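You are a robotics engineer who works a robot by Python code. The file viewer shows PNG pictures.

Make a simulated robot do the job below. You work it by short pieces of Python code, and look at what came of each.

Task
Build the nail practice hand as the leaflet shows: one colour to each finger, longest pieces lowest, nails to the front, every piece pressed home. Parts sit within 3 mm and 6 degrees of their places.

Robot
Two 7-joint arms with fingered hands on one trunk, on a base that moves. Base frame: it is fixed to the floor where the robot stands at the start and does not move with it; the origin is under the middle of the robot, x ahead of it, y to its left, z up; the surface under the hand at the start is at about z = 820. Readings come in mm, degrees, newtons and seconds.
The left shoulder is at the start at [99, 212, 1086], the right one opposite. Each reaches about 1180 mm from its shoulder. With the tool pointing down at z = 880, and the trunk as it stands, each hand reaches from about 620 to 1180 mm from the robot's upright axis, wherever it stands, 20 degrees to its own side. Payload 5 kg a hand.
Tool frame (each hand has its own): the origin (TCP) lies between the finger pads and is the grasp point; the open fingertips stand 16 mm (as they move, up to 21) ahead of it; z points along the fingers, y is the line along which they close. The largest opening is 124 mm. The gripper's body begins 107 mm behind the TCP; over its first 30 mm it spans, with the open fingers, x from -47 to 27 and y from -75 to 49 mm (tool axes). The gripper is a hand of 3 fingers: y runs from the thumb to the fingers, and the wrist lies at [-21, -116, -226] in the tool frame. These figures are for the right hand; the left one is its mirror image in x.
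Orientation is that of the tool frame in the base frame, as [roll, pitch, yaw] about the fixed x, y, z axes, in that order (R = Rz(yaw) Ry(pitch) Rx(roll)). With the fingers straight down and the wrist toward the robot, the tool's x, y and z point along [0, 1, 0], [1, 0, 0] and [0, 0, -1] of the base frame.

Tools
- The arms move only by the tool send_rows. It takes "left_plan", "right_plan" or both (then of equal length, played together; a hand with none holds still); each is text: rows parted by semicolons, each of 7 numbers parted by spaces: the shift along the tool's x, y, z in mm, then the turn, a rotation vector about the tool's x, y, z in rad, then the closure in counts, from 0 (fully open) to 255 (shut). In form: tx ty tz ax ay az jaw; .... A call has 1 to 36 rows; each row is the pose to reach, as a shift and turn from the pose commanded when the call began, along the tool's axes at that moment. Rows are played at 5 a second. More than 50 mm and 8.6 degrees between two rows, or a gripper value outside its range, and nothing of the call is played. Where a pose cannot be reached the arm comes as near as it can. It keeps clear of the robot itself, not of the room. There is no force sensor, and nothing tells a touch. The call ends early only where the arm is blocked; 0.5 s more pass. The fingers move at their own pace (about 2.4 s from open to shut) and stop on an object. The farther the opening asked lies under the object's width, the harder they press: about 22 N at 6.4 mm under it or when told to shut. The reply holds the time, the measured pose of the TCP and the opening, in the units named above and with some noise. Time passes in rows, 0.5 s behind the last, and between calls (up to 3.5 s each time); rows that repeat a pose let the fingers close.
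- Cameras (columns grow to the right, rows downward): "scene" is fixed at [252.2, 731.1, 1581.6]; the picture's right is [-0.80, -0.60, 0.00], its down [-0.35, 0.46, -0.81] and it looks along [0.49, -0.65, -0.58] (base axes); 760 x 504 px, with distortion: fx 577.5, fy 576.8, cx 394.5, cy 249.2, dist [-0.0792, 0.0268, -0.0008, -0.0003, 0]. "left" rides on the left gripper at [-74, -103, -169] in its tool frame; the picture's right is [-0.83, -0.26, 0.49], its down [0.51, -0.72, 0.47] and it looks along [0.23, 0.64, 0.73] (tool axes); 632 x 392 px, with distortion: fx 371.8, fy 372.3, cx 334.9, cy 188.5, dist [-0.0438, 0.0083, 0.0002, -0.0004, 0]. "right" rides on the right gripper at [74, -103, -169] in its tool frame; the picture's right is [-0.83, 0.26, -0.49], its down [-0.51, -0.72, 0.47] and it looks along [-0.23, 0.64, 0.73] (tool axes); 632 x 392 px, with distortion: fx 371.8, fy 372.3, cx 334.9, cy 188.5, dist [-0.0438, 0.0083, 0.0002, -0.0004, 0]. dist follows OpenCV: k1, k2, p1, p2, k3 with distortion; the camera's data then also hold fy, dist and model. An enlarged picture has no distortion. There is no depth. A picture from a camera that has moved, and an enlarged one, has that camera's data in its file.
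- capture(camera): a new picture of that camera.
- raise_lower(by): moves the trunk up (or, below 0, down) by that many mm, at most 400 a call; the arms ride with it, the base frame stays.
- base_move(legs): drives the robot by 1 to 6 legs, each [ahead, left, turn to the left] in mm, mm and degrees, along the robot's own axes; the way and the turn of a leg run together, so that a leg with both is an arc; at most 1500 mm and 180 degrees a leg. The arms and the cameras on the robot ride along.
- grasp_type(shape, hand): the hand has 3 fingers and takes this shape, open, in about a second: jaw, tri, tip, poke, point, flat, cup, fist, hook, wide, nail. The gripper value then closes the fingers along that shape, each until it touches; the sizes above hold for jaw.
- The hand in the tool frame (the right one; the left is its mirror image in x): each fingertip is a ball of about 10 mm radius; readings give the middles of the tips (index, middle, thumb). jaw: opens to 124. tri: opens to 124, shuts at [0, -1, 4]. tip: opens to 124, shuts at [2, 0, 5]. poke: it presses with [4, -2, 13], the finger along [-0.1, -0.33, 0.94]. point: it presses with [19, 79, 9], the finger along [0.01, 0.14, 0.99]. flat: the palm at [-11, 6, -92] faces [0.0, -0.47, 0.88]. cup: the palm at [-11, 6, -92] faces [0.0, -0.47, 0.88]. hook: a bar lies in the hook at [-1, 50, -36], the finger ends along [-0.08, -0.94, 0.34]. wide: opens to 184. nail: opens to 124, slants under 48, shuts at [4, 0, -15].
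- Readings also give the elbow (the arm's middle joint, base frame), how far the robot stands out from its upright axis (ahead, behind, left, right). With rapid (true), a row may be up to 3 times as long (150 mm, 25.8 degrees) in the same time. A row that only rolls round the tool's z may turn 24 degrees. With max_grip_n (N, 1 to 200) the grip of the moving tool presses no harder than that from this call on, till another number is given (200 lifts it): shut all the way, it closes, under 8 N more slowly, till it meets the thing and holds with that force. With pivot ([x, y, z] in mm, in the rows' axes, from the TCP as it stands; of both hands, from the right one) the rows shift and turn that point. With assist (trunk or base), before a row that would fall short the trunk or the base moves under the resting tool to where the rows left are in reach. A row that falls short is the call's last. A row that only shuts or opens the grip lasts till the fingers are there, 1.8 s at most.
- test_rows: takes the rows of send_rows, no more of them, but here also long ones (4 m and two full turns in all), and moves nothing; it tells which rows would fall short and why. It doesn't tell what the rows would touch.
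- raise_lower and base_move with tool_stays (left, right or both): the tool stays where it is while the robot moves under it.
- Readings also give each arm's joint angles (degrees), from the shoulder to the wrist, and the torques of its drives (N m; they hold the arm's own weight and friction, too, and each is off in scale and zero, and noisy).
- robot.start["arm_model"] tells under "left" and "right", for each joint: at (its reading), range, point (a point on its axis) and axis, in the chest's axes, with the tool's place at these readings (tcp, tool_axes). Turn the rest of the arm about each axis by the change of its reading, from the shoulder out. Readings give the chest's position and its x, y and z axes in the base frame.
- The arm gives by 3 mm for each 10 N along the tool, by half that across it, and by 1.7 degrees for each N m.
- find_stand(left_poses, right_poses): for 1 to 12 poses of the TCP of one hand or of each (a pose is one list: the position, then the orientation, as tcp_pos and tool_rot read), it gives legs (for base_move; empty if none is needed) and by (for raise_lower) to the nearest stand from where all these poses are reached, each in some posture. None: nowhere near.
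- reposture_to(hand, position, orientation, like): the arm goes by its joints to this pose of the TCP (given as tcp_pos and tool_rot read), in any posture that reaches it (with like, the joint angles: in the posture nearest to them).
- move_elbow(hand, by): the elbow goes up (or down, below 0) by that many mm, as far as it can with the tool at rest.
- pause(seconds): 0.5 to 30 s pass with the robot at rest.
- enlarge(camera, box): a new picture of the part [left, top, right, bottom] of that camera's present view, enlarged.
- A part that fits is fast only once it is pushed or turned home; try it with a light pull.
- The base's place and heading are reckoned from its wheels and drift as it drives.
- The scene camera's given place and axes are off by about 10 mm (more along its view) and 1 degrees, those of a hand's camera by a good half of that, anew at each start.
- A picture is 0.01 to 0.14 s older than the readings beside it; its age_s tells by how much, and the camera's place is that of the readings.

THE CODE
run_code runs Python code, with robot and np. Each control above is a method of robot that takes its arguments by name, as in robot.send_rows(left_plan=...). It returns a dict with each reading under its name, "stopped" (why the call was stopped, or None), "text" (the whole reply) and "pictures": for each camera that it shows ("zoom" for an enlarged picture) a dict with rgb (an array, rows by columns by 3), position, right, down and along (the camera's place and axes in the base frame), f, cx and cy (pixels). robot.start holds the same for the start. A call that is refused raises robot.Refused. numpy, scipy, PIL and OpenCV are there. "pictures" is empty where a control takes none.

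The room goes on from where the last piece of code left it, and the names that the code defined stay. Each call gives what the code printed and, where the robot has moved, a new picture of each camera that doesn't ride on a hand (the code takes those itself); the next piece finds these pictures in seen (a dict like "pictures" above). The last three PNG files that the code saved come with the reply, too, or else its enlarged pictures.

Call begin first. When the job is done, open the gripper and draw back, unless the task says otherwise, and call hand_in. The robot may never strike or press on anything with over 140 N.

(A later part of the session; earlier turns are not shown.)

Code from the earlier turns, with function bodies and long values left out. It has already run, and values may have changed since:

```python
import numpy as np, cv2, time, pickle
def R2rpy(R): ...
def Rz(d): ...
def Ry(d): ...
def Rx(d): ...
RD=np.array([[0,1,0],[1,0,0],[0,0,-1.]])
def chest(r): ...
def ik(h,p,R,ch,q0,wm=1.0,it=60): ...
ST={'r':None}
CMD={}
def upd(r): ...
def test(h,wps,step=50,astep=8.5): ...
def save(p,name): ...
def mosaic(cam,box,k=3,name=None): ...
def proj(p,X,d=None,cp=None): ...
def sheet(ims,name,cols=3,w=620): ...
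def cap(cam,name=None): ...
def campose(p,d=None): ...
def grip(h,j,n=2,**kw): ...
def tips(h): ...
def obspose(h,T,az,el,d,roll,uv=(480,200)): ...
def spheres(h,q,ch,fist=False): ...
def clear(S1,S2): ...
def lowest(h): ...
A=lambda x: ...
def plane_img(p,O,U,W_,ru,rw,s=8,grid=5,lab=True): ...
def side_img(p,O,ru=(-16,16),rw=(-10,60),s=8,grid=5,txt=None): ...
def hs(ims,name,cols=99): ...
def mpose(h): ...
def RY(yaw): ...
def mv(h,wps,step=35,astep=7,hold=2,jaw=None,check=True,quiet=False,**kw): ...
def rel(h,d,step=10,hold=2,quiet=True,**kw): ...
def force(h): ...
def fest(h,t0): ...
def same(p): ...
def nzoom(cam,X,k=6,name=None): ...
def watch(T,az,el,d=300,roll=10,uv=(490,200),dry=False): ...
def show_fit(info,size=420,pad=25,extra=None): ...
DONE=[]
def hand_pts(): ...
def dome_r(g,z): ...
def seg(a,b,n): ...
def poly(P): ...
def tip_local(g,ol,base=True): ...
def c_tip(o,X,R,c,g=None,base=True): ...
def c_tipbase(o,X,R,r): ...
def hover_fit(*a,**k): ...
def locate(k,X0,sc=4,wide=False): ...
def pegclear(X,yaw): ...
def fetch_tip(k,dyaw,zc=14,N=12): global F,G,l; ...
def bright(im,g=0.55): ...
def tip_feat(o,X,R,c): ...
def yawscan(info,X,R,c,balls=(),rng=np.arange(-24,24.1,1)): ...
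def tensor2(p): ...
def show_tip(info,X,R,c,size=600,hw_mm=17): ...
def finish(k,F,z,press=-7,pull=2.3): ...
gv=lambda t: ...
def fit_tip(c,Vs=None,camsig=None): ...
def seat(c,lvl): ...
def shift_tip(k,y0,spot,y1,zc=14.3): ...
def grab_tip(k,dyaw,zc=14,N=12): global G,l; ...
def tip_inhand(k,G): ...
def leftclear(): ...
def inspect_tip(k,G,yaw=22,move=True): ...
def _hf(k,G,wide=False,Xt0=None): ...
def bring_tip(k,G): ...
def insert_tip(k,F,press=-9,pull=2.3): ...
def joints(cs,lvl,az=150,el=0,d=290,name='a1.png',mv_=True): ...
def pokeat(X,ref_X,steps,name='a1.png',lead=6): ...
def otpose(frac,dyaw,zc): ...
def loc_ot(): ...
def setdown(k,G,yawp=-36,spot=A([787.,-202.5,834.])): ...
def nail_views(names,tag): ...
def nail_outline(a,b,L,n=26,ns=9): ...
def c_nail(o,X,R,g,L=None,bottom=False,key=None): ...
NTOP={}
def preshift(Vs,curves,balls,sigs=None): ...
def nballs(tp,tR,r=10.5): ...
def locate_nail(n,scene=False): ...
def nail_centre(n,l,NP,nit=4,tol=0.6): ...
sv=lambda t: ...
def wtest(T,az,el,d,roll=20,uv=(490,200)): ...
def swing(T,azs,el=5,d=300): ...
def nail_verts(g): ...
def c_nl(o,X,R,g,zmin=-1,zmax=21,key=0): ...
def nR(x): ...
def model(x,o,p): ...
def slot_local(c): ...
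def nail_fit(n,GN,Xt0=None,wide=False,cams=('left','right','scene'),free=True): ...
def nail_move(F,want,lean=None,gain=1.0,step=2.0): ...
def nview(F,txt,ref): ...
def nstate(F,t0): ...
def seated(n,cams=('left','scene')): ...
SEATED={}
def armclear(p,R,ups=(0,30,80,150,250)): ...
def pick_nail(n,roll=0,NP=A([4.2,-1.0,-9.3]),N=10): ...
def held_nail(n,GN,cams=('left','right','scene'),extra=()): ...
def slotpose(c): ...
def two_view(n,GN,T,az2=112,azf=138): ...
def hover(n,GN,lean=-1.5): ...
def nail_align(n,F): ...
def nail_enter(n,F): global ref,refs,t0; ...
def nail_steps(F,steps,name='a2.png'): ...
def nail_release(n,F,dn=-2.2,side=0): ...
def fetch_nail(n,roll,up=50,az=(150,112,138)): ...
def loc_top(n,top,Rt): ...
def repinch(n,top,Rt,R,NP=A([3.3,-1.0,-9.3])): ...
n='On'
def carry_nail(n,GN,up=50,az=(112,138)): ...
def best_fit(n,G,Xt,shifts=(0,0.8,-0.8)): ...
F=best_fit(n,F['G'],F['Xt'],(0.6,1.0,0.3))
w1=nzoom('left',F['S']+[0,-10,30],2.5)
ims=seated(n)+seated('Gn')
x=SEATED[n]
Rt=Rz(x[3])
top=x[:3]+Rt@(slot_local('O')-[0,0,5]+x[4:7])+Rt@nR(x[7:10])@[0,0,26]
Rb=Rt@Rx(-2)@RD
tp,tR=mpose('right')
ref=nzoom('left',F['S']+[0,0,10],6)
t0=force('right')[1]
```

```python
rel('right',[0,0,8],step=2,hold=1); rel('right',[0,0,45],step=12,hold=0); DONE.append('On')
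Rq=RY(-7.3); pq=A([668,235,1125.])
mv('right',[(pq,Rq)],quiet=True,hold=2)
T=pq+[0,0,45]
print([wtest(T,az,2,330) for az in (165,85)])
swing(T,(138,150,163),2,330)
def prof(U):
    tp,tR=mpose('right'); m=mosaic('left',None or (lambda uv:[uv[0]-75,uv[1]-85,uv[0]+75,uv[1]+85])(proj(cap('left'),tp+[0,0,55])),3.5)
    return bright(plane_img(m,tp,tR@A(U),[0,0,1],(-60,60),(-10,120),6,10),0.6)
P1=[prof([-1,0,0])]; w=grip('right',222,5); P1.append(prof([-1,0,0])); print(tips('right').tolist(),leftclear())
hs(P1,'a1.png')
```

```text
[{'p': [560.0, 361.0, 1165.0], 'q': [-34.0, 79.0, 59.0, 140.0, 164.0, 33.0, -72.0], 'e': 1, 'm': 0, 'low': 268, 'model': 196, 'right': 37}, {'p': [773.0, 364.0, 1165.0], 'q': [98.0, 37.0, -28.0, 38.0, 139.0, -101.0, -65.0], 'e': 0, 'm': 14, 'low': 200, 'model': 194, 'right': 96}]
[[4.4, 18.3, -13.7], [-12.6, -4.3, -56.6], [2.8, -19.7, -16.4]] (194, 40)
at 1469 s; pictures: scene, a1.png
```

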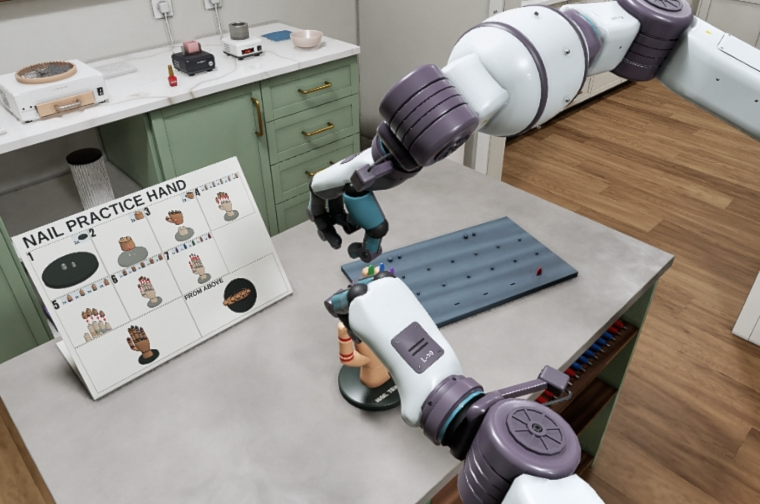

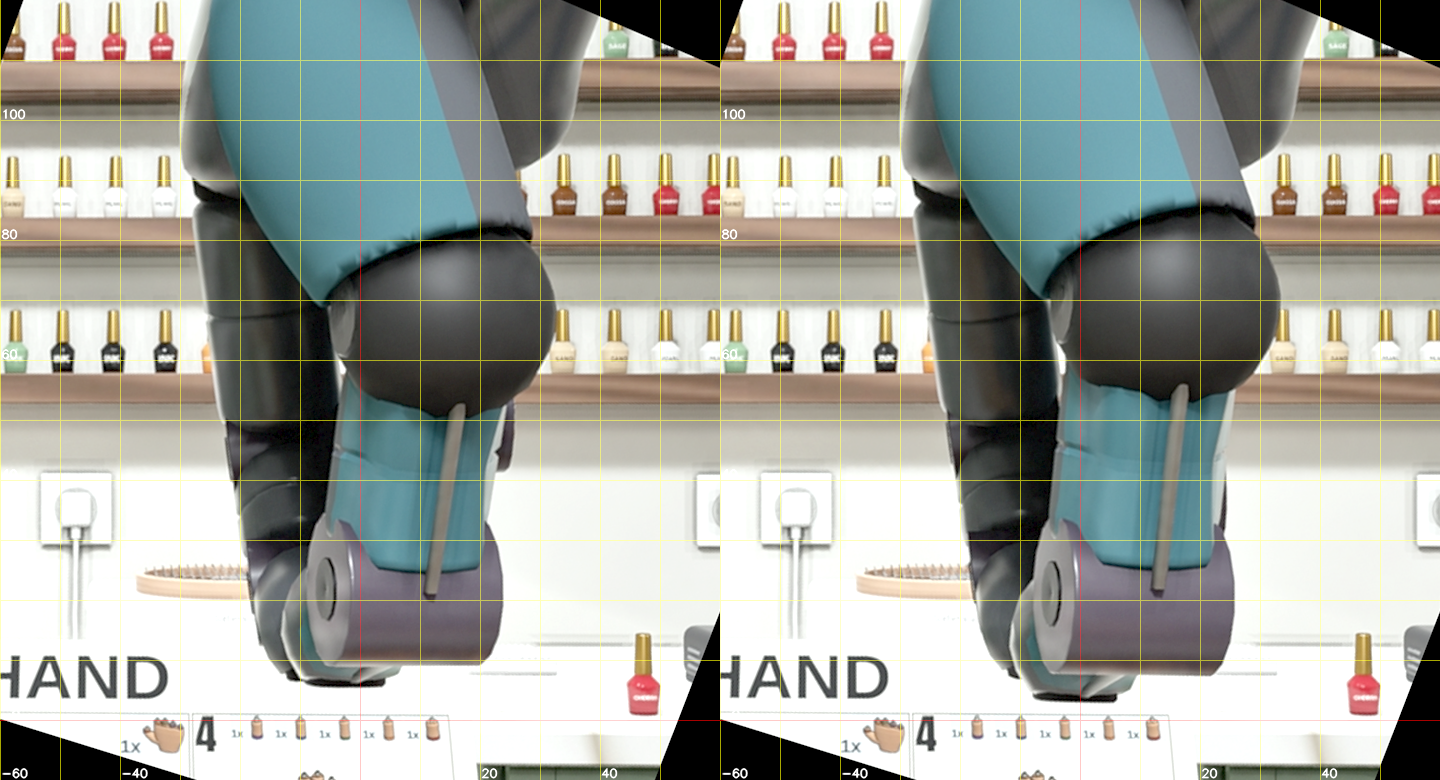

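```python
n='Rn'; S,Rs=slotpose('R'); print(S,seat('O',2))
swing(T,(150,135),4,330)
swing(S+[0,0,50],(130,),5,320)
NPR=A([0.7,-1.2,-9.4]); ch=chest(ST['r'])
for roll in (-28,-32):
    R1=Rz(-26.5)@Rx(roll)@RD; R2=Rs@Rx(roll)@RD
    p1=NTOP[n]-R1@NPR; p2=S+[0,0,21]-R2@NPR
    print(roll,test('right',[(p2+[0,40,130],R2),(p2+[0,0,30],R2),(p2,R2)])[:200])
    print(test('right',[([660,40,1160],RY(-15)),([p1[0],p1[1],965],R1),(p1,R1)])[:200])
    for p,R in ((p1,R1),(p2,R2),(p2+[0,10,50],R2)):
        q,e,mg=ik('right',p,R,ch,ST['r']['right_joint angles'],it=60); Sr=spheres('right',q,ch); P=hand_pts()
        print(q.round(),round(e),round(mg),'low',min(round(a[2]-r-820) for a,r in Sr[1:]),'model',[round(np.linalg.norm(P-c,axis=1).min()-r) for c,r in Sr[:10]])
    q,e,mg=ik('right',p2,R2,ch,ST['r']['right_joint angles'],it=60); Sr=spheres('right',q,ch)
    for az in (120,135,150):
        for d in (310,350):
            pl,Rl=obspose('left',S+[0,0,8],az,5,d,20,(490,200)); ql,el,ml=ik('left',pl,Rl,ch,ST['r']['left_joint angles'],wm=0); Sl=spheres('left',ql,ch,True)
            print('  left',az,d,round(clear(Sl,Sr)),min(round(a[2]-r-820) for a,r in Sl),round(ml))
```

```text
[669.03 247.21 988.29] [ 671.11  217.46 1037.6 ]
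-28 every row is in reach
right fingertips at the last pose, as now bent (base frame): [[688.0, 252.0, 1012.0], [667.0, 260.0, 1058.0], [652.0, 256.0, 1015.0]]
every row is in reach
right fingertips at the last pose, as now bent (base frame): [[578.0, -257.0, 854.0], [560.0, -244.0, 901.0], [544.0, -242.0, 857.0]]
[ 125.   43. -120.  119. -129.  100.  -82.] 0 15 low 29 model [357, 331, 321, 302, 292, 233, 256, 280, 261, 339]
[ 133.  -13. -110.   70. -107.   97. -101.] 0 10 low 186 model [-26, -3, 13, 31, 85, 172, 180, 103, 157, 127]
[ 137.  -14. -108.   68. -105.   98. -103.] 0 9 low 236 model [-5, 23, 41, 70, 127, 200, 214, 145, 199, 166]
  left 120 310 41 45 27
  left 120 350 42 49 26
  left 135 310 10 46 31
  left 135 350 13 50 28
  left 150 310 -5 103 26
  left 150 350 7 93 24
-32 every row is in reach
right fingertips at the last pose, as now bent (base frame): [[689.0, 253.0, 1011.0], [668.0, 263.0, 1057.0], [652.0, 257.0, 1014.0]]
every row is in reach
right fingertips at the last pose, as now bent (base frame): [[578.0, -257.0, 854.0], [562.0, -241.0, 900.0], [544.0, -241.0, 857.0]]
[ 127.   40. -122.  118. -127.  101.  -82.] 0 14 low 27 model [357, 328, 317, 295, 282, 226, 246, 269, 247, 323]
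[ 133.  -16. -111.   67. -107.   99. -104.] 0 7 low 185 model [-26, 0, 16, 34, 89, 175, 183, 106, 160, 126]
[ 137.  -17. -109.   65. -105.  100. -106.] 0 6 low 235 model [-5, 25, 43, 72, 129, 201, 216, 147, 201, 165]
  left 120 310 30 45 27
  left 120 350 32 49 26
  left 135 310 0 46 31
  left 135 350 1 50 28
  left 150 310 -16 103 26
  left 150 350 -3 93 24
at 1476 s; pictures: scene
```

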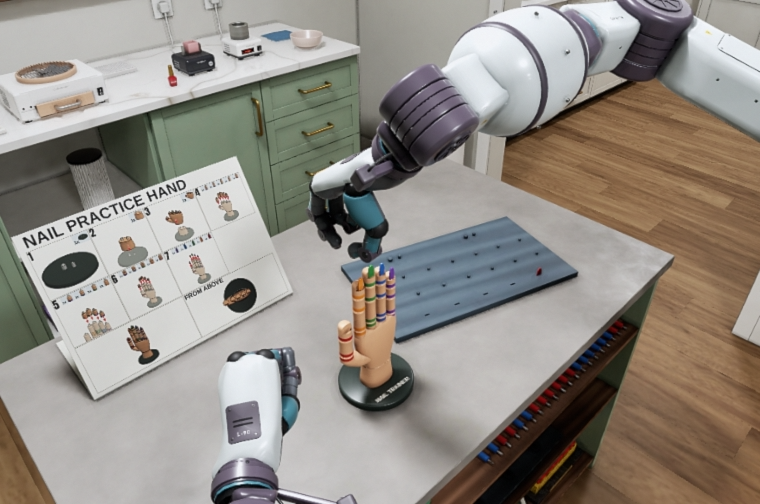

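```python
roll=-31; R2=Rs@Rx(roll)@RD; p2=S+[0,0,21]-R2@NPR
SR=[]
for dp in ([0,0,-3],[0,10,30],[0,25,60],[0,40,130]):
    q,e,mg=ik('right',p2+dp,R2,ch,ST['r']['right_joint angles'],it=60); SR.append(spheres('right',q,ch))
res=[]
for az in (84,95,105,115,125):
    for el in (0,6):
        for d in (320,380):
            for rl,uv in ((20,(490,200)),(20,(520,140)),(0,(490,150)),(40,(490,200))):
                pl,Rl=obspose('left',S+[0,0,8],az,el,d,rl,uv); ql,el_,ml=ik('left',pl,Rl,ch,ST['r']['left_joint angles'],wm=0); Sl=spheres('left',ql,ch,True)
                lows=[round(a[2]-r-820) for a,r in Sl]
                res.append((az,el,d,rl,uv,min(round(clear(Sl,s)) for s in SR),min(lows[:9]),min(lows[9:]),round(ml),round(el_),pl.round().tolist()))
for r_ in res:
    if r_[5]>50 and r_[6]>50 and r_[8]>8 and r_[9]<2: print(r_)
```

```text
(95, 0, 320, 20, (490, 200), 65, 110, 86, 23, 0, [751.0, 382.0, 986.0])
(95, 0, 320, 20, (520, 140), 90, 113, 90, 30, 0, [770.0, 398.0, 962.0])
(95, 0, 320, 0, (490, 150), 90, 82, 67, 27, 0, [740.0, 388.0, 929.0])
(95, 0, 380, 20, (490, 200), 111, 110, 94, 15, 0, [746.0, 442.0, 986.0])
(95, 0, 380, 20, (520, 140), 126, 113, 98, 21, 0, [765.0, 458.0, 962.0])
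(95, 0, 380, 0, (490, 150), 129, 82, 74, 18, 0, [735.0, 448.0, 929.0])
(95, 0, 380, 40, (490, 200), 92, 142, 115, 13, 0, [744.0, 442.0, 1019.0])
(95, 6, 320, 20, (490, 200), 56, 150, 102, 25, 0, [751.0, 382.0, 1000.0])
(95, 6, 320, 20, (520, 140), 81, 136, 107, 31, 0, [770.0, 401.0, 977.0])
(95, 6, 320, 0, (490, 150), 85, 104, 102, 28, 0, [740.0, 394.0, 944.0])
(95, 6, 380, 20, (490, 200), 100, 156, 129, 17, 0, [746.0, 442.0, 1006.0])
(95, 6, 380, 20, (520, 140), 123, 142, 133, 24, 0, [765.0, 460.0, 983.0])
(95, 6, 380, 0, (490, 150), 127, 111, 112, 21, 0, [735.0, 453.0, 950.0])
(95, 6, 380, 40, (490, 200), 77, 185, 126, 15, 0, [744.0, 438.0, 1038.0])
(105, 0, 320, 20, (490, 200), 59, 110, 50, 24, 0, [727.0, 394.0, 986.0])
(105, 0, 320, 20, (520, 140), 84, 113, 59, 28, 0, [742.0, 413.0, 962.0])
(105, 0, 320, 0, (490, 150), 93, 82, 61, 25, 0, [715.0, 398.0, 929.0])
(105, 0, 380, 20, (490, 200), 90, 110, 64, 23, 0, [711.0, 452.0, 986.0])
(105, 0, 380, 20, (520, 140), 116, 113, 72, 27, 0, [727.0, 471.0, 962.0])
(105, 0, 380, 0, (490, 150), 126, 82, 64, 25, 0, [699.0, 456.0, 929.0])
(105, 0, 380, 40, (490, 200), 63, 142, 60, 25, 0, [709.0, 452.0, 1019.0])
(105, 6, 320, 20, (520, 140), 74, 136, 83, 31, 0, [742.0, 416.0, 977.0])
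(105, 6, 320, 0, (490, 150), 83, 104, 89, 29, 0, [713.0, 404.0, 944.0])
(105, 6, 380, 20, (490, 200), 79, 156, 85, 26, 0, [711.0, 452.0, 1006.0])
(105, 6, 380, 20, (520, 140), 104, 142, 95, 30, 0, [726.0, 474.0, 983.0])
(105, 6, 380, 0, (490, 150), 112, 111, 99, 28, 0, [698.0, 462.0, 950.0])
(105, 6, 380, 40, (490, 200), 54, 185, 81, 27, 0, [710.0, 448.0, 1038.0])
(115, 0, 320, 20, (490, 200), 53, 110, 27, 24, 0, [700.0, 402.0, 986.0])
(115, 0, 320, 20, (520, 140), 76, 113, 43, 28, 0, [712.0, 423.0, 962.0])
(115, 0, 320, 0, (490, 150), 89, 82, 55, 24, 0, [688.0, 404.0, 929.0])
(115, 0, 380, 20, (490, 200), 64, 110, 36, 22, 0, [675.0, 457.0, 986.0])
(115, 0, 380, 20, (520, 140), 91, 113, 50, 26, 0, [687.0, 478.0, 962.0])
(115, 0, 380, 0, (490, 150), 105, 82, 60, 22, 0, [663.0, 458.0, 929.0])
(115, 6, 320, 20, (520, 140), 61, 136, 75, 31, 0, [711.0, 426.0, 977.0])
(115, 6, 320, 0, (490, 150), 74, 104, 86, 27, 0, [685.0, 409.0, 944.0])
(115, 6, 380, 20, (490, 200), 51, 156, 66, 24, 0, [675.0, 457.0, 1006.0])
(115, 6, 380, 20, (520, 140), 77, 142, 83, 29, 0, [686.0, 480.0, 983.0])
(115, 6, 380, 0, (490, 150), 88, 111, 96, 25, 0, [660.0, 463.0, 950.0])
(125, 0, 320, 20, (520, 140), 55, 113, 37, 30, 0, [681.0, 428.0, 962.0])
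(125, 0, 320, 0, (490, 150), 76, 82, 51, 24, 0, [660.0, 405.0, 929.0])
(125, 0, 380, 20, (520, 140), 70, 113, 42, 27, 0, [647.0, 477.0, 962.0])
(125, 0, 380, 0, (490, 150), 88, 82, 59, 21, 0, [626.0, 454.0, 929.0])
(125, 6, 320, 0, (490, 150), 57, 104, 94, 27, 0, [657.0, 410.0, 944.0])
(125, 6, 380, 20, (520, 140), 54, 142, 87, 29, 0, [645.0, 479.0, 983.0])
(125, 6, 380, 0, (490, 150), 69, 111, 105, 23, 0, [623.0, 459.0, 950.0])
at 1476 s; pictures: none, as the robot has not moved
```

```python
watch(S+[0,0,8],122,9,340,8,(490,170)); watch(S+[0,0,8],115,6,340,0,(490,150)); print(lowest('left'),leftclear())
if min(lowest('left'))<70: upd(robot.move_elbow(hand='left',by=50)); print(lowest('left'))
mv('right',[([668,225,1160],None),([660,40,1160],RY(-15)),([590,-200,1000],Rz(-26.5)@Rx(-32)@RD)],quiet=True,hold=0)
GN=pick_nail(n,-32,NP=A([0.5,-1.3,-9.7]))
G2=held_nail(n,GN,cams=('right','scene'))
```

```text
[109, 127, 106, 130, 134, 178, 176, 118, 126, 97, 93, 89, 85, 163, 231] (160, 188)
seen [ 1.   -0.63 -0.  ] top in tool [14.47  3.66 -0.18] inl 64
err [ 1.39 -1.61 -0.48]
seen [ 0.9  -0.21  0.  ] top in tool [ 0.58 -1.71 -7.43] inl 33
seen [ 0.3  -0.45  0.  ] top in tool [ 0.02 -0.98 -9.35] inl 41
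0.2 [[6.4, 7.6, -13.9], [-12.4, -4.8, -66.7], [3.1, -9.5, -16.1]]
shift [-1.7 -0.3  0.2] turn [-0.3  2.8  5.2] +- [1.7 1.3 0.8] [50, 31]
shift [-0.1  0.3  0.2] turn [0.  0.1 0.2] +- [1.7 1.3 0.8] [50, 33]
top in tool [-1.  -1.  -9.6]
at 1494 s; pictures: scene, a3.png, a2.png
```

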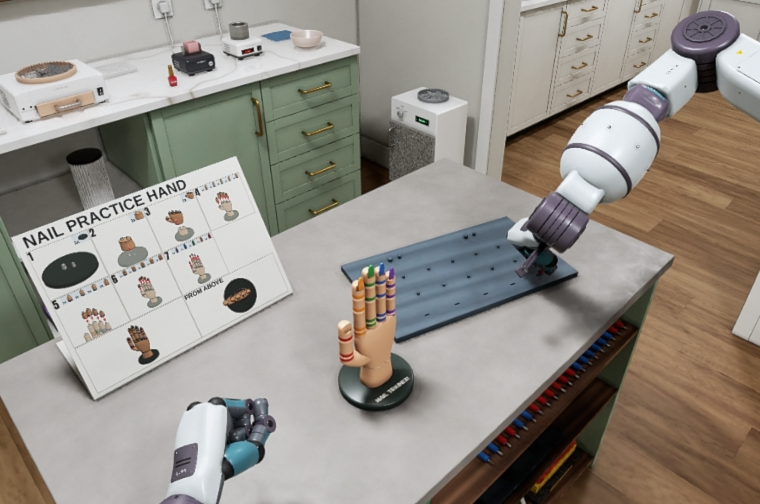

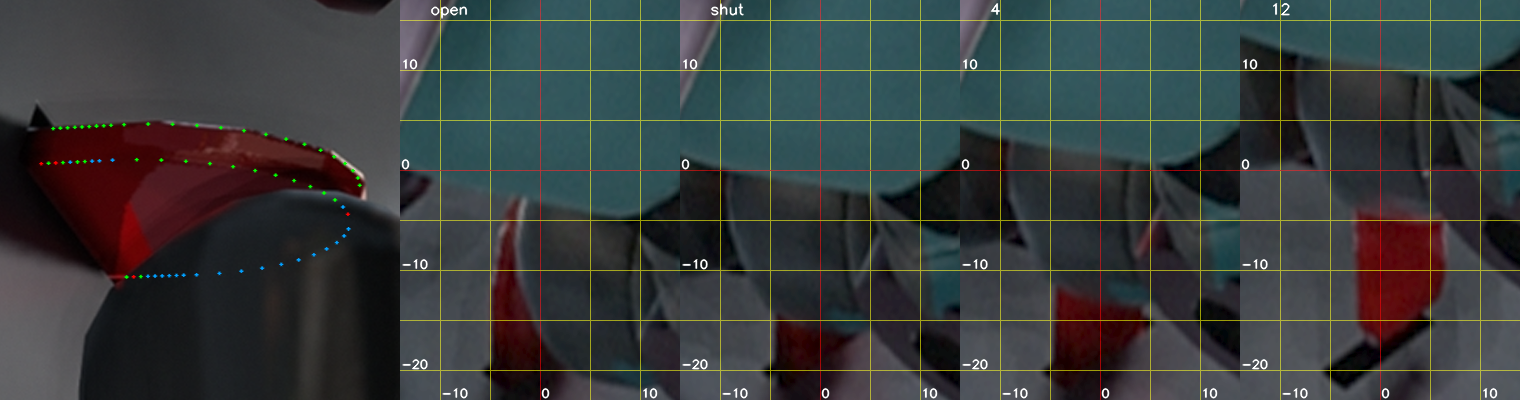

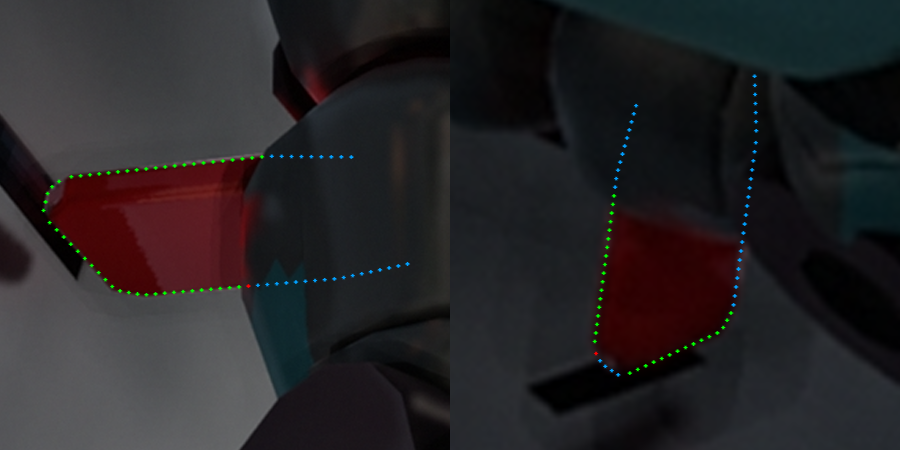

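```python
rel('right',[0,0,30],step=8,hold=0); Rt=Rs@G2['R'].T; print(R2rpy(Rt@RD.T))
pH=S+Rs@[-3,16,42]-Rt@G2['p']; p0=CMD['right'][0]
mv('right',[([p0[0],p0[1],1000],None),([650,20,1170],Rt),([pH[0],pH[1]+15,1170],Rt)],quiet=True,hold=1); print(leftclear())
mv('right',[(pH+[0,8,40],Rt)],step=15,quiet=True,hold=1); print(leftclear())
mv('right',[(pH,Rt)],step=10,quiet=True,hold=3); print(leftclear(),ST['r']['right_joint angles'])
GN=held_nail(n,G2)
save(bright(nzoom('left',S+[0,0,45],2.2)['rgb'],0.6),'a1.png')
```

```text
[-31.41  -2.6  -12.89]
(160, 179)
(160, 124)
(159, 94) [128.7, -17.3, -99.9, 62.0, -117.4, 109.9, -104.7]
shift [-0.2  0.1  0.3] turn [ 2.6  3.4 -0.3] +- [1.2 0.8 0.4] [72, 47, 11]
shift [-0.1  0.1  0.1] turn [-0.1 -0.   0. ] +- [1.2 0.8 0.4] [71, 47, 11]
top in tool [-1.9  0.2 -9.2]
at 1503 s; pictures: scene, a2.png, a1.png
```

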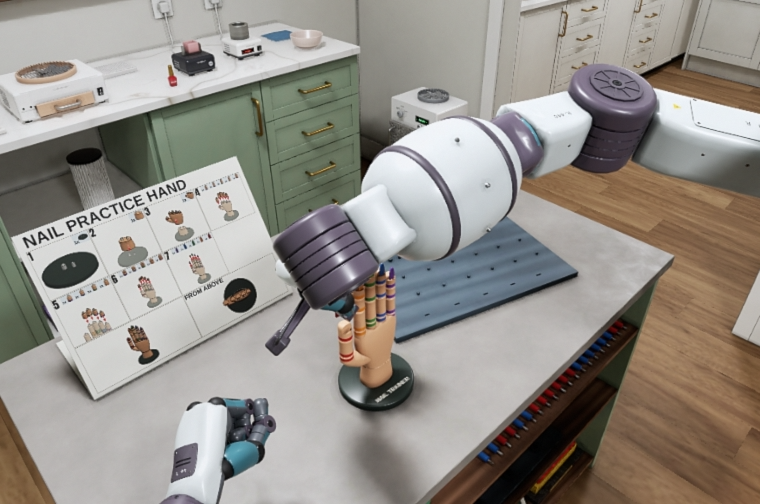

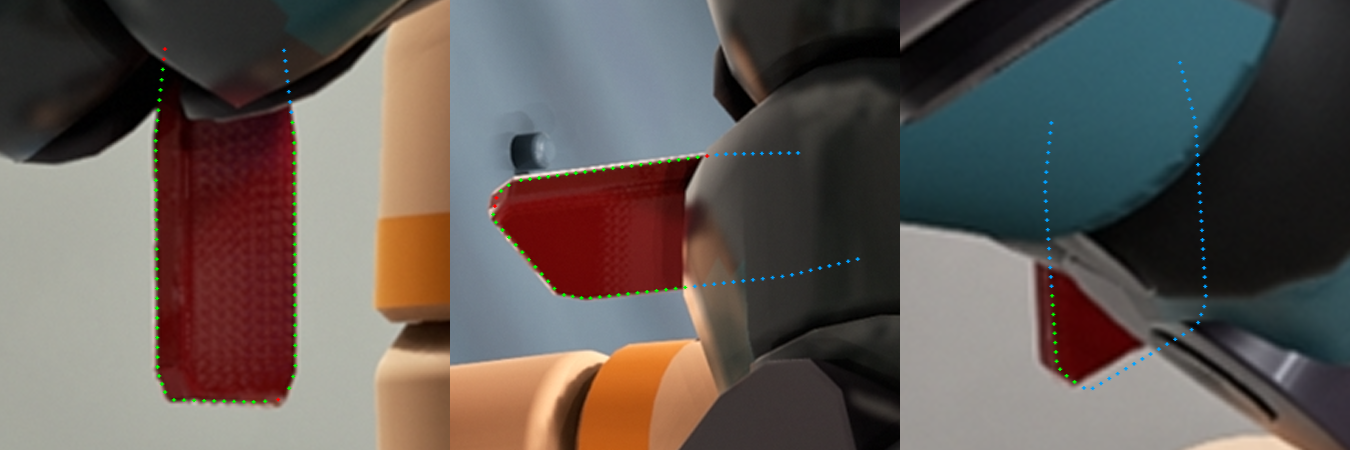

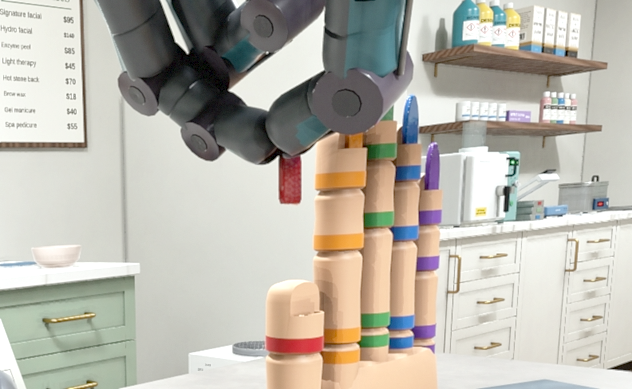

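```python
def wchk(az,el,d,rl=0,uv=(490,150)):
    pl,Rl=obspose('left',S+[0,0,8],az,el,d,rl,uv); ql,e_,ml=ik('left',pl,Rl,ch,ST['r']['left_joint angles'],wm=0); Sl=spheres('left',ql,ch,True)
    return min(round(clear(Sl,s)) for s in SR),min(round(a[2]-r-820) for a,r in Sl),round(ml)
for a in ((92,5,340),(130,4,360),(135,4,380),(140,4,400)): print(a,wchk(*a))
tp,tR=mpose('right'); X0=tp+tR@GN['p']; ex=[]
for az,el,d in ((103,6,340),(92,6,340)):
    watch(S+[0,0,8],az,el,d,0,(490,150))
rel('left',[0,0,0],hold=2); e=nzoom('left',X0+[0,0,12],6); e['cp']=campose(e); ex.append(e); print(leftclear(),min(lowest('left')))
for az,el,d in ((105,6,350),(120,5,360),(133,4,375)):
    watch(S+[0,0,8],az,el,d,0,(490,150)); print(leftclear(),min(lowest('left')))
rel('left',[0,0,0],hold=2)
GN=held_nail(n,GN,cams=('left','right'),extra=ex)
save(bright(nzoom('left',S+[0,0,45],2.5)['rgb'],0.6),'a1.png')
```

```text
(92, 5, 340) (97, 102, 20)
(130, 4, 360) (63, 93, 20)
(135, 4, 380) (64, 97, 19)
(140, 4, 400) (72, 100, 20)
(155, 101) 105
(167, 115) 89
(176, 98) 92
(192, 92) 89
shift [-0.1  0.4  0. ] turn [ 1.   0.6 -0.4] +- [0.5 0.3 0.3] [75, 47, 66]
shift [-0. -0. -0.] turn [0. 0. 0.] +- [0.5 0.3 0.3] [75, 47, 66]
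top in tool [-2.2  0.4 -9.2]
at 1511 s; pictures: scene, a2.png, a1.png
```

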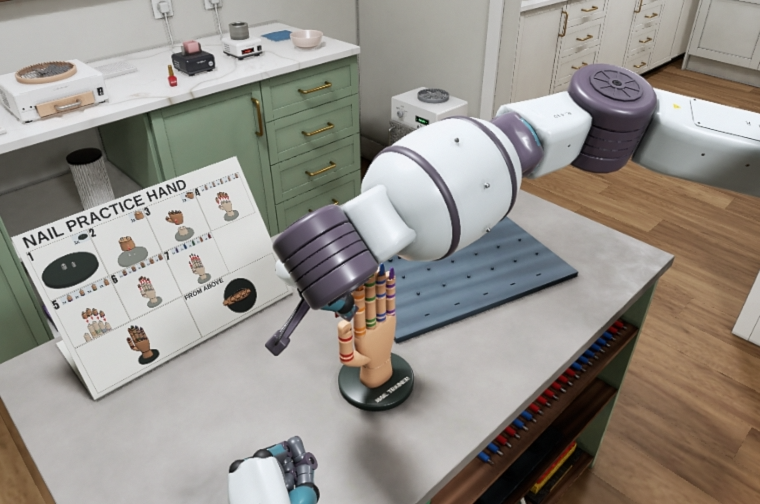

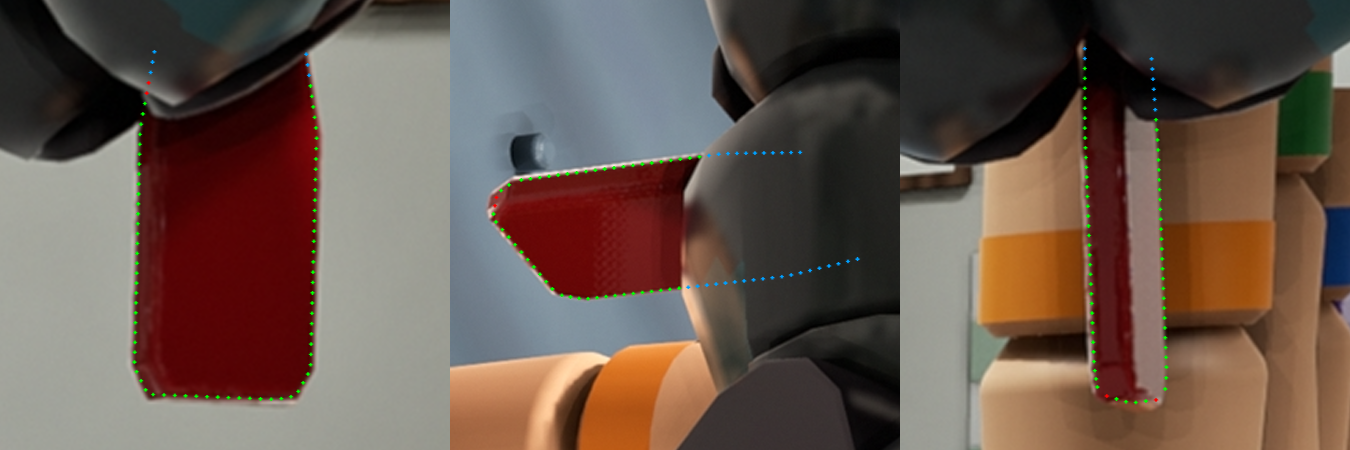

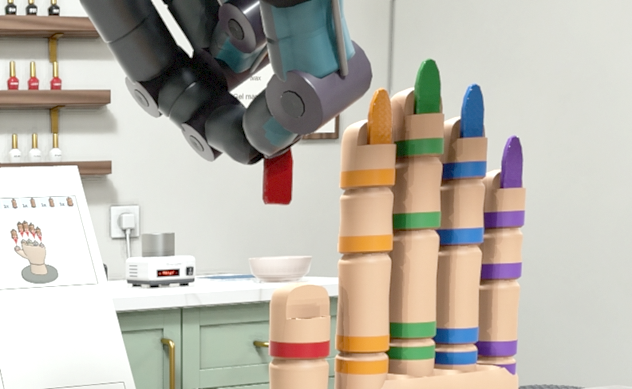

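```python
Rt=Rs@Ry(-1.5)@Rx(2.5)@GN['R'].T; print(R2rpy(Rt@RD.T))
mv('right',[(S+Rs@[-3,7,24]-Rt@GN['p'],Rt)],step=4,astep=2,hold=3,quiet=True)
w0=nzoom('left',S+[0,-5,45],3.2)
mv('right',[(S+Rs@[-2.8,1,18]-Rt@GN['p'],Rt)],step=2.5,astep=2,hold=3,quiet=True)
w1=nzoom('left',S+[0,-5,40],3.2); w2=nzoom('right',S+[0,-5,30],2.5); print(leftclear())
sheet([bright(w['rgb'],0.6) for w in (w0,w1,w2)],'a2.png',3,632)
F=nail_fit(n,GN,wide=True,cams=('left','right')); sheet(show_fit(F['info'],600),'a1.png',2,600)
```

```text
[-32.    -8.14 -12.34]
(193, 62)
nail-slot [-1.98  3.03 18.49] +- [0.13 0.14 0.08] top leans back/left, yaw [-2.4 -1.9  0.2] tip moved [-0.7 -0.9 -0.3 -1. ] inl [225, 209]
at 1515 s; pictures: scene, a2.png, a1.png
```

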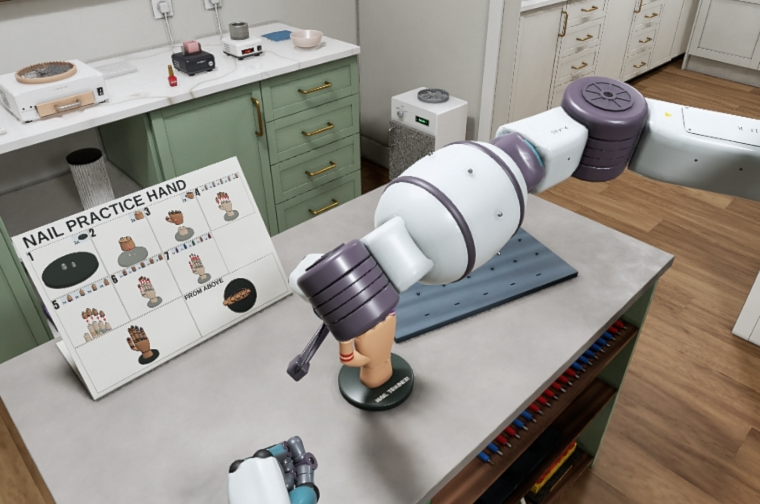

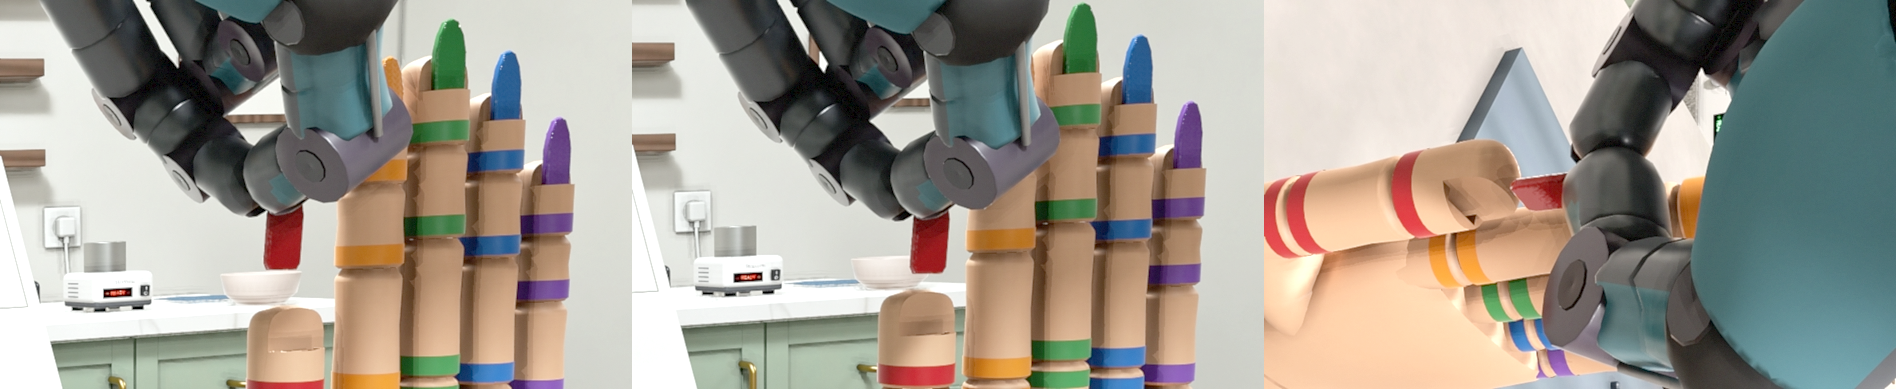

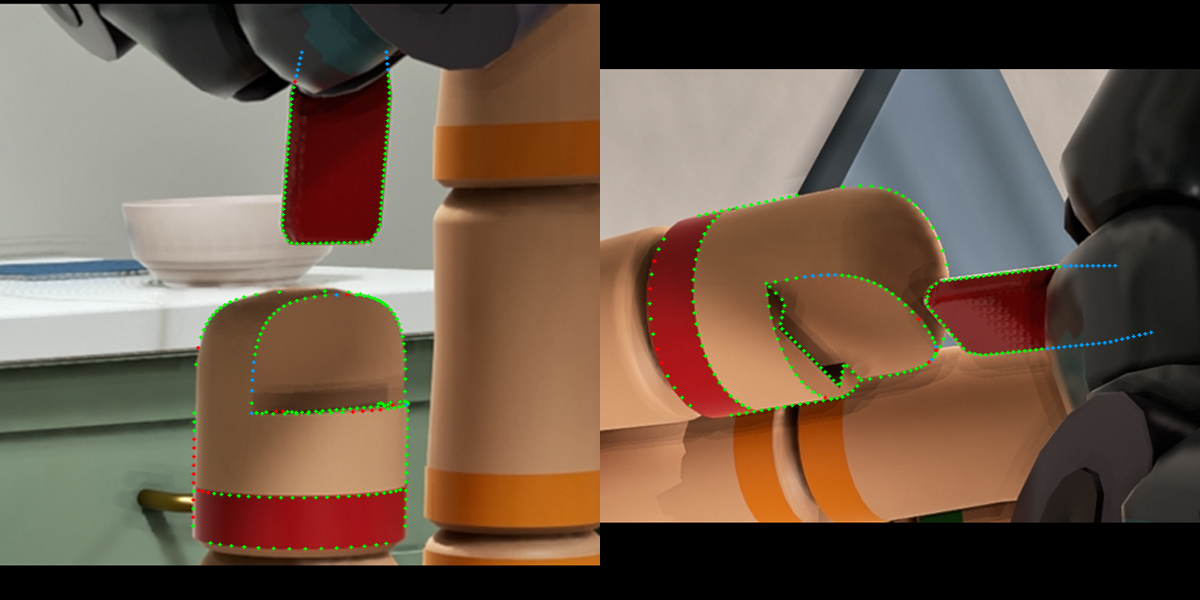

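```python
CM=('left','right')
def fitR(F):
    F2=nail_fit(n,F['G'],F['Xt'],cams=CM)
    if min(int(f['inl'].sum()) for f in F2['info'])<140:
        F3=nail_fit(n,F2['G'],F['Xt'],cams=CM,wide=True)
        if sum(int(f['inl'].sum()) for f in F3['info'])>sum(int(f['inl'].sum()) for f in F2['info']): F2=F3
    return F2
nail_move(F,[-2.0,0,13.5],gain=0.7); F=fitR(F)
if F['d'][0]>-0.6: nail_move(F,[-1.8,0,13.5],gain=0.7); F=fitR(F)
nail_move(F,[-1.3,0,8],gain=0.6); F=fitR(F)
nail_move(F,[-0.5,0,3.8],gain=0.5); F=fitR(F)
for i in range(3):
    d=F['d']
    if -0.25<d[0]<0.7 and abs(d[1])<0.9 and d[2]<4.4: break
    nail_move(F,[0.2,0,3],gain=0.45,step=1); F=fitR(F)
sheet(show_fit(F['info'],600)+[bright(nzoom('left',S+[0,-5,30],3.2)['rgb'],0.6)],'a1.png',3,600); print(leftclear())
```

```text
nail-slot [-1.57  1.12 13.82] +- [0.13 0.14 0.07] top leans back/left, yaw [-2.5 -1.8  0.3] tip moved [-0.  -0.4 -0.5 -0.1] inl [227, 197]
nail-slot [-1.54  1.25  7.9 ] +- [0.13 0.15 0.08] top leans back/left, yaw [-3.4 -1.1 -0.1] tip moved [ 0.6 -0.4  0.6 -0. ] inl [210, 191]
nail-slot [-1.78 -0.27  3.88] +- [0.16 0.18 0.09] top leans back/left, yaw [-3.4 -2.  -1. ] tip moved [-0.2 -0.  -0.1 -0.2] inl [201, 193]
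nail-slot [-0.55  0.58  2.81] +- [0.14 0.16 0.08] top leans back/left, yaw [-1.7 -3.2 -1.2] tip moved [ 0.1 -0.  -0.1  0.4] inl [208, 188]
nail-slot [ 0.1  -0.12  2.97] +- [0.14 0.15 0.08] top leans back/left, yaw [-2.  -2.6 -0.2] tip moved [ 0.1 -0.4  0.  -0. ] inl [205, 191]
(194, 50)
at 1521 s; pictures: scene, a1.png
```

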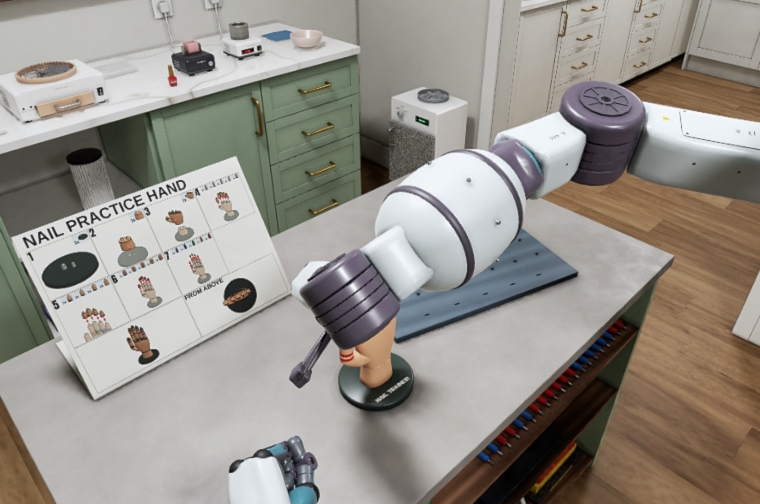

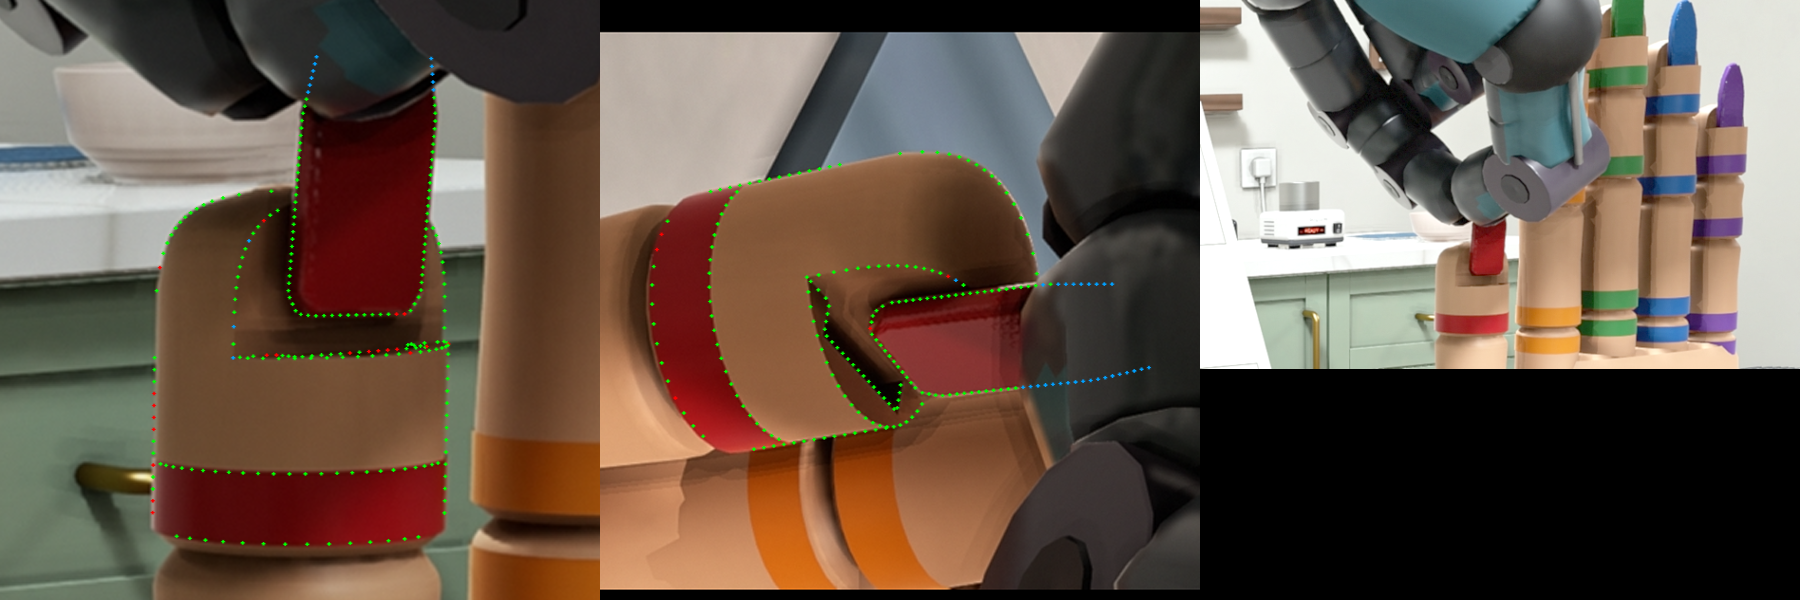

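```python
ref=nzoom('left',F['S']+[0,0,10],6); ref['cp']=campose(ref); rr=nzoom('right',F['S']+[0,0,6],6)
t0=force('right')[1]; nstate(F,t0); I1=[]; I2=[]
def snapR(t):
    z=same(ref); z['cp']=ref['cp']; I1.append(bright(side_img(z,F['S'],(-19,13),(-8,24),11,0,t),0.65)); I2.append(cv2.resize(bright(same(rr)['rgb'][:,120:509],0.65),(352,352)))
snapR('0')
for i,s in enumerate([[0.2,0,-2],[0.1,0,-2],[0,0,-2]]):
    rel('right',F['Rt']@A(s),step=0.7,hold=3); nstate(F,t0); snapR(str(i+1))
    if fest('right',t0)[2]>2.2: print('force early'); break
sheet(I1+I2,'a1.png',len(I1),352)
```

```text
cmd [-0.  -1.9  1.6] meas [-0.2 -0.2  3. ] F [-0. -0. -0.] [[5.7, 7.1, -14.6], [3.1, -9.5, -16.1]]
cmd [ 0.2 -1.9 -0.4] meas [-1.4  0.1  0.9] F [-0.3 -0.4  0.6] [[5.7, 7.1, -14.6], [3.1, -9.5, -16.1]]
cmd [ 0.3 -1.9 -2.4] meas [-0.8  0.1 -1.9] F [-1.1  1.5  1.6] [[5.7, 7.1, -14.6], [3.1, -9.5, -16.1]]
cmd [ 0.3 -1.9 -4.4] meas [-0.6  0.8 -3.6] F [-0.6  1.2  2.9] [[5.7, 7.1, -14.6], [3.1, -10.3, -16.8]]
force early
at 1525 s; pictures: scene, a1.png
```

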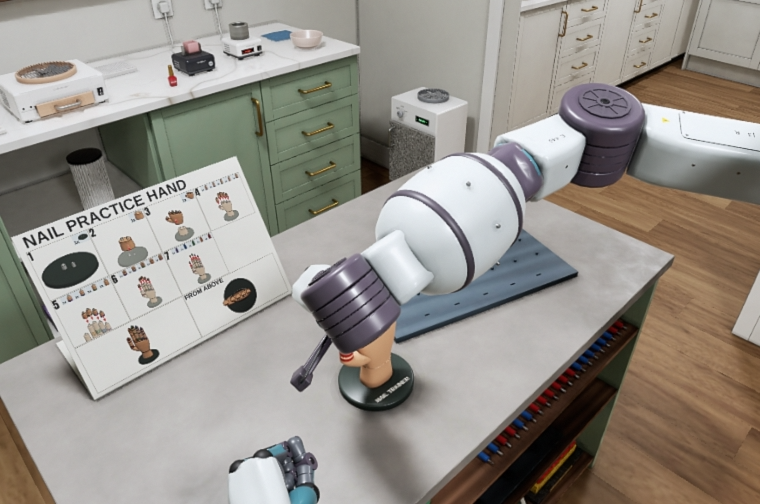

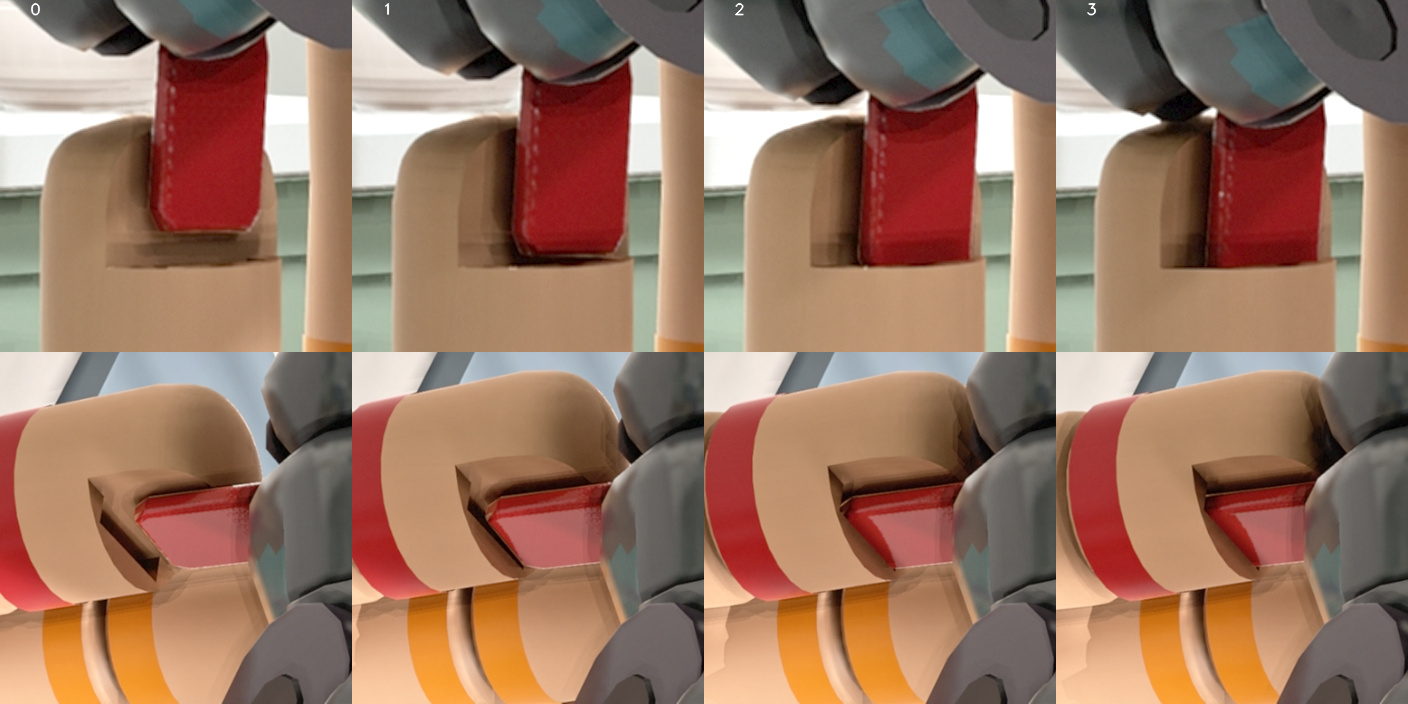

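```python
I1=[];I2=[]
rel('right',[0,0,-1.3],step=0.7,hold=3); nstate(F,t0); snapR('4')
grip('right',236,4); nstate(F,t0); snapR('open')
rel('right',[0,0,4],step=1.5,hold=2); snapR('up4')
rel('right',F['Rt']@[0,3,12],step=3,hold=2); snapR('up16')
sheet(I1+I2,'a1.png',len(I1),352)
```

```text
cmd [ 0.3 -1.9 -5.7] meas [-0.5  0.8 -3.6] F [-0.3  1.6  2.4] [[5.7, 7.1, -14.6], [3.1, -10.3, -16.8]]
cmd [ 0.3 -1.9 -5.7] meas [ 0.2 -0.9 -4.2] F [-1.  -0.3  0.2] [[5.0, 15.4, -13.5], [2.1, -15.5, -15.5]]
at 1530 s; pictures: scene, a1.png
```

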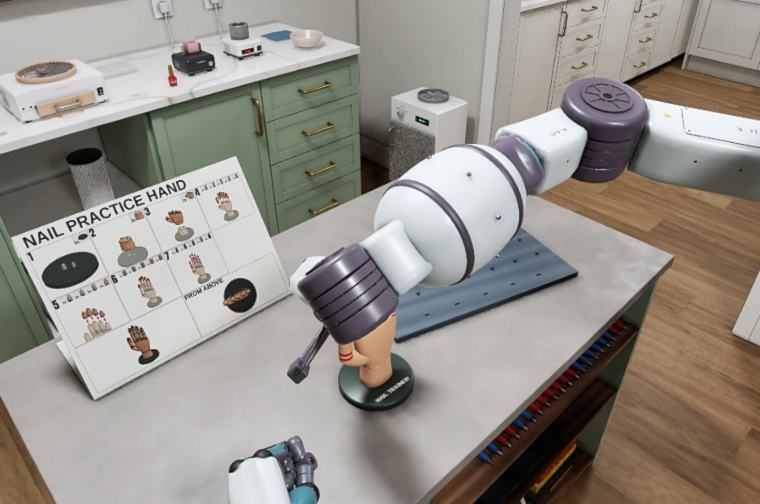

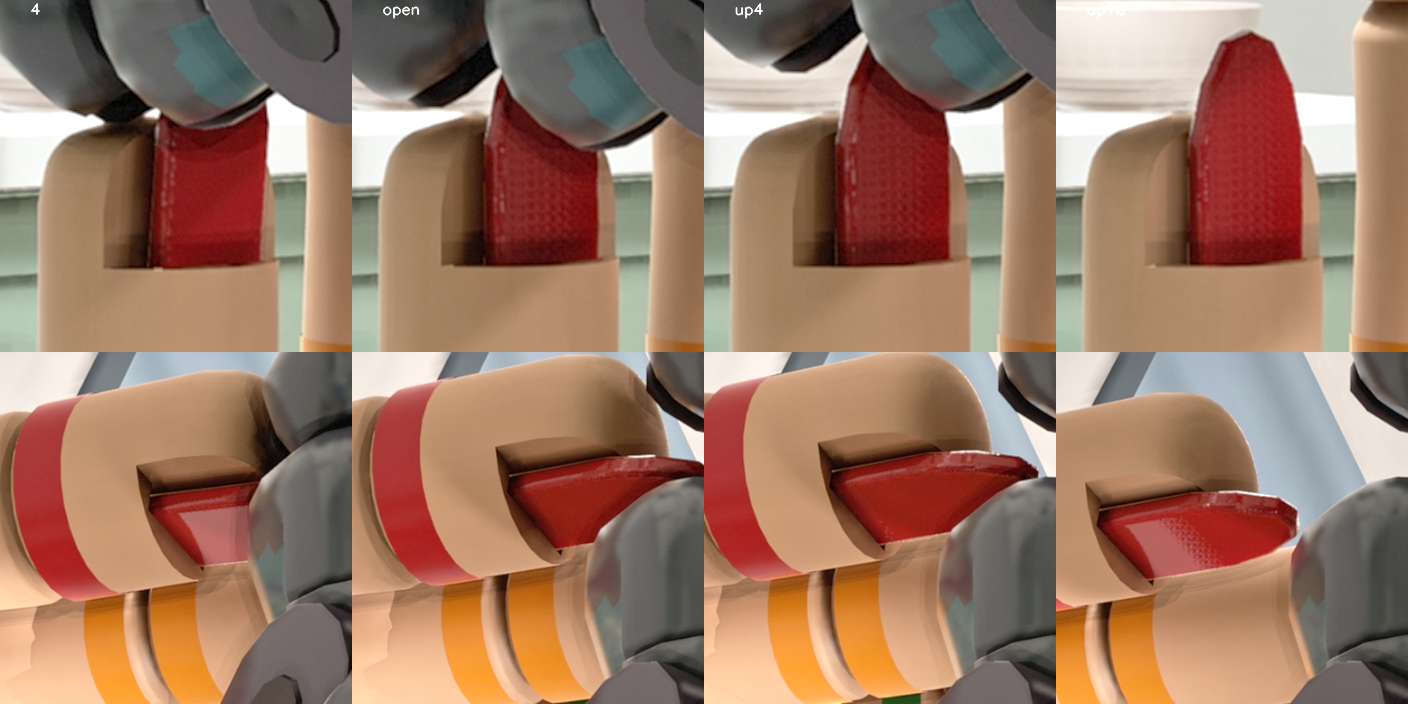

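```python
ims=seated(n,cams=('left','right')); x=SEATED[n]; Rt=Rz(x[3]); top=x[:3]+Rt@(slot_local('R')-[0,0,5]+x[4:7])+Rt@nR(x[7:10])@[0,0,26]; print(top)
Rb=Rt@Ry(-4)@Rx(-30)@RD
NPq=A([0.0,-1.0,-8.0])
mv('right',[(top-Rb@NPq+[0,1,13],Rb)],step=3,astep=2,hold=2,quiet=True,check=False)
l,info=repinch(n,top,Rt,Rb,NP=NPq)
I1=[];I2=[]; snapR('open')
sheet(ims+show_fit(info,500)+I1,'a1.png',4,450); print(leftclear())
```

```text
Rn tip off [ 1.8 -1.9 -0.2 -2.6] nail vs 5 mm seat [-0.03 -0.23 -0.43] tilts/yaw [ 0.8  0.6 -0.4] inl [192, 184]
[ 671.06  244.95 1008.62]
seen [-0.19  1.38  0.  ] top in tool [ 5.53 -1.44  1.44] 206
[ 0.33  0.01 -0.94]
seen [0.1  0.18 0.  ] top in tool [ 0.08 -1.53 -6.55] 165
seen [-0.37  1.26  0.  ] top in tool [-0.44 -1.53 -7.57] 159
(194, 59)
at 1535 s; pictures: scene, a1.png
```

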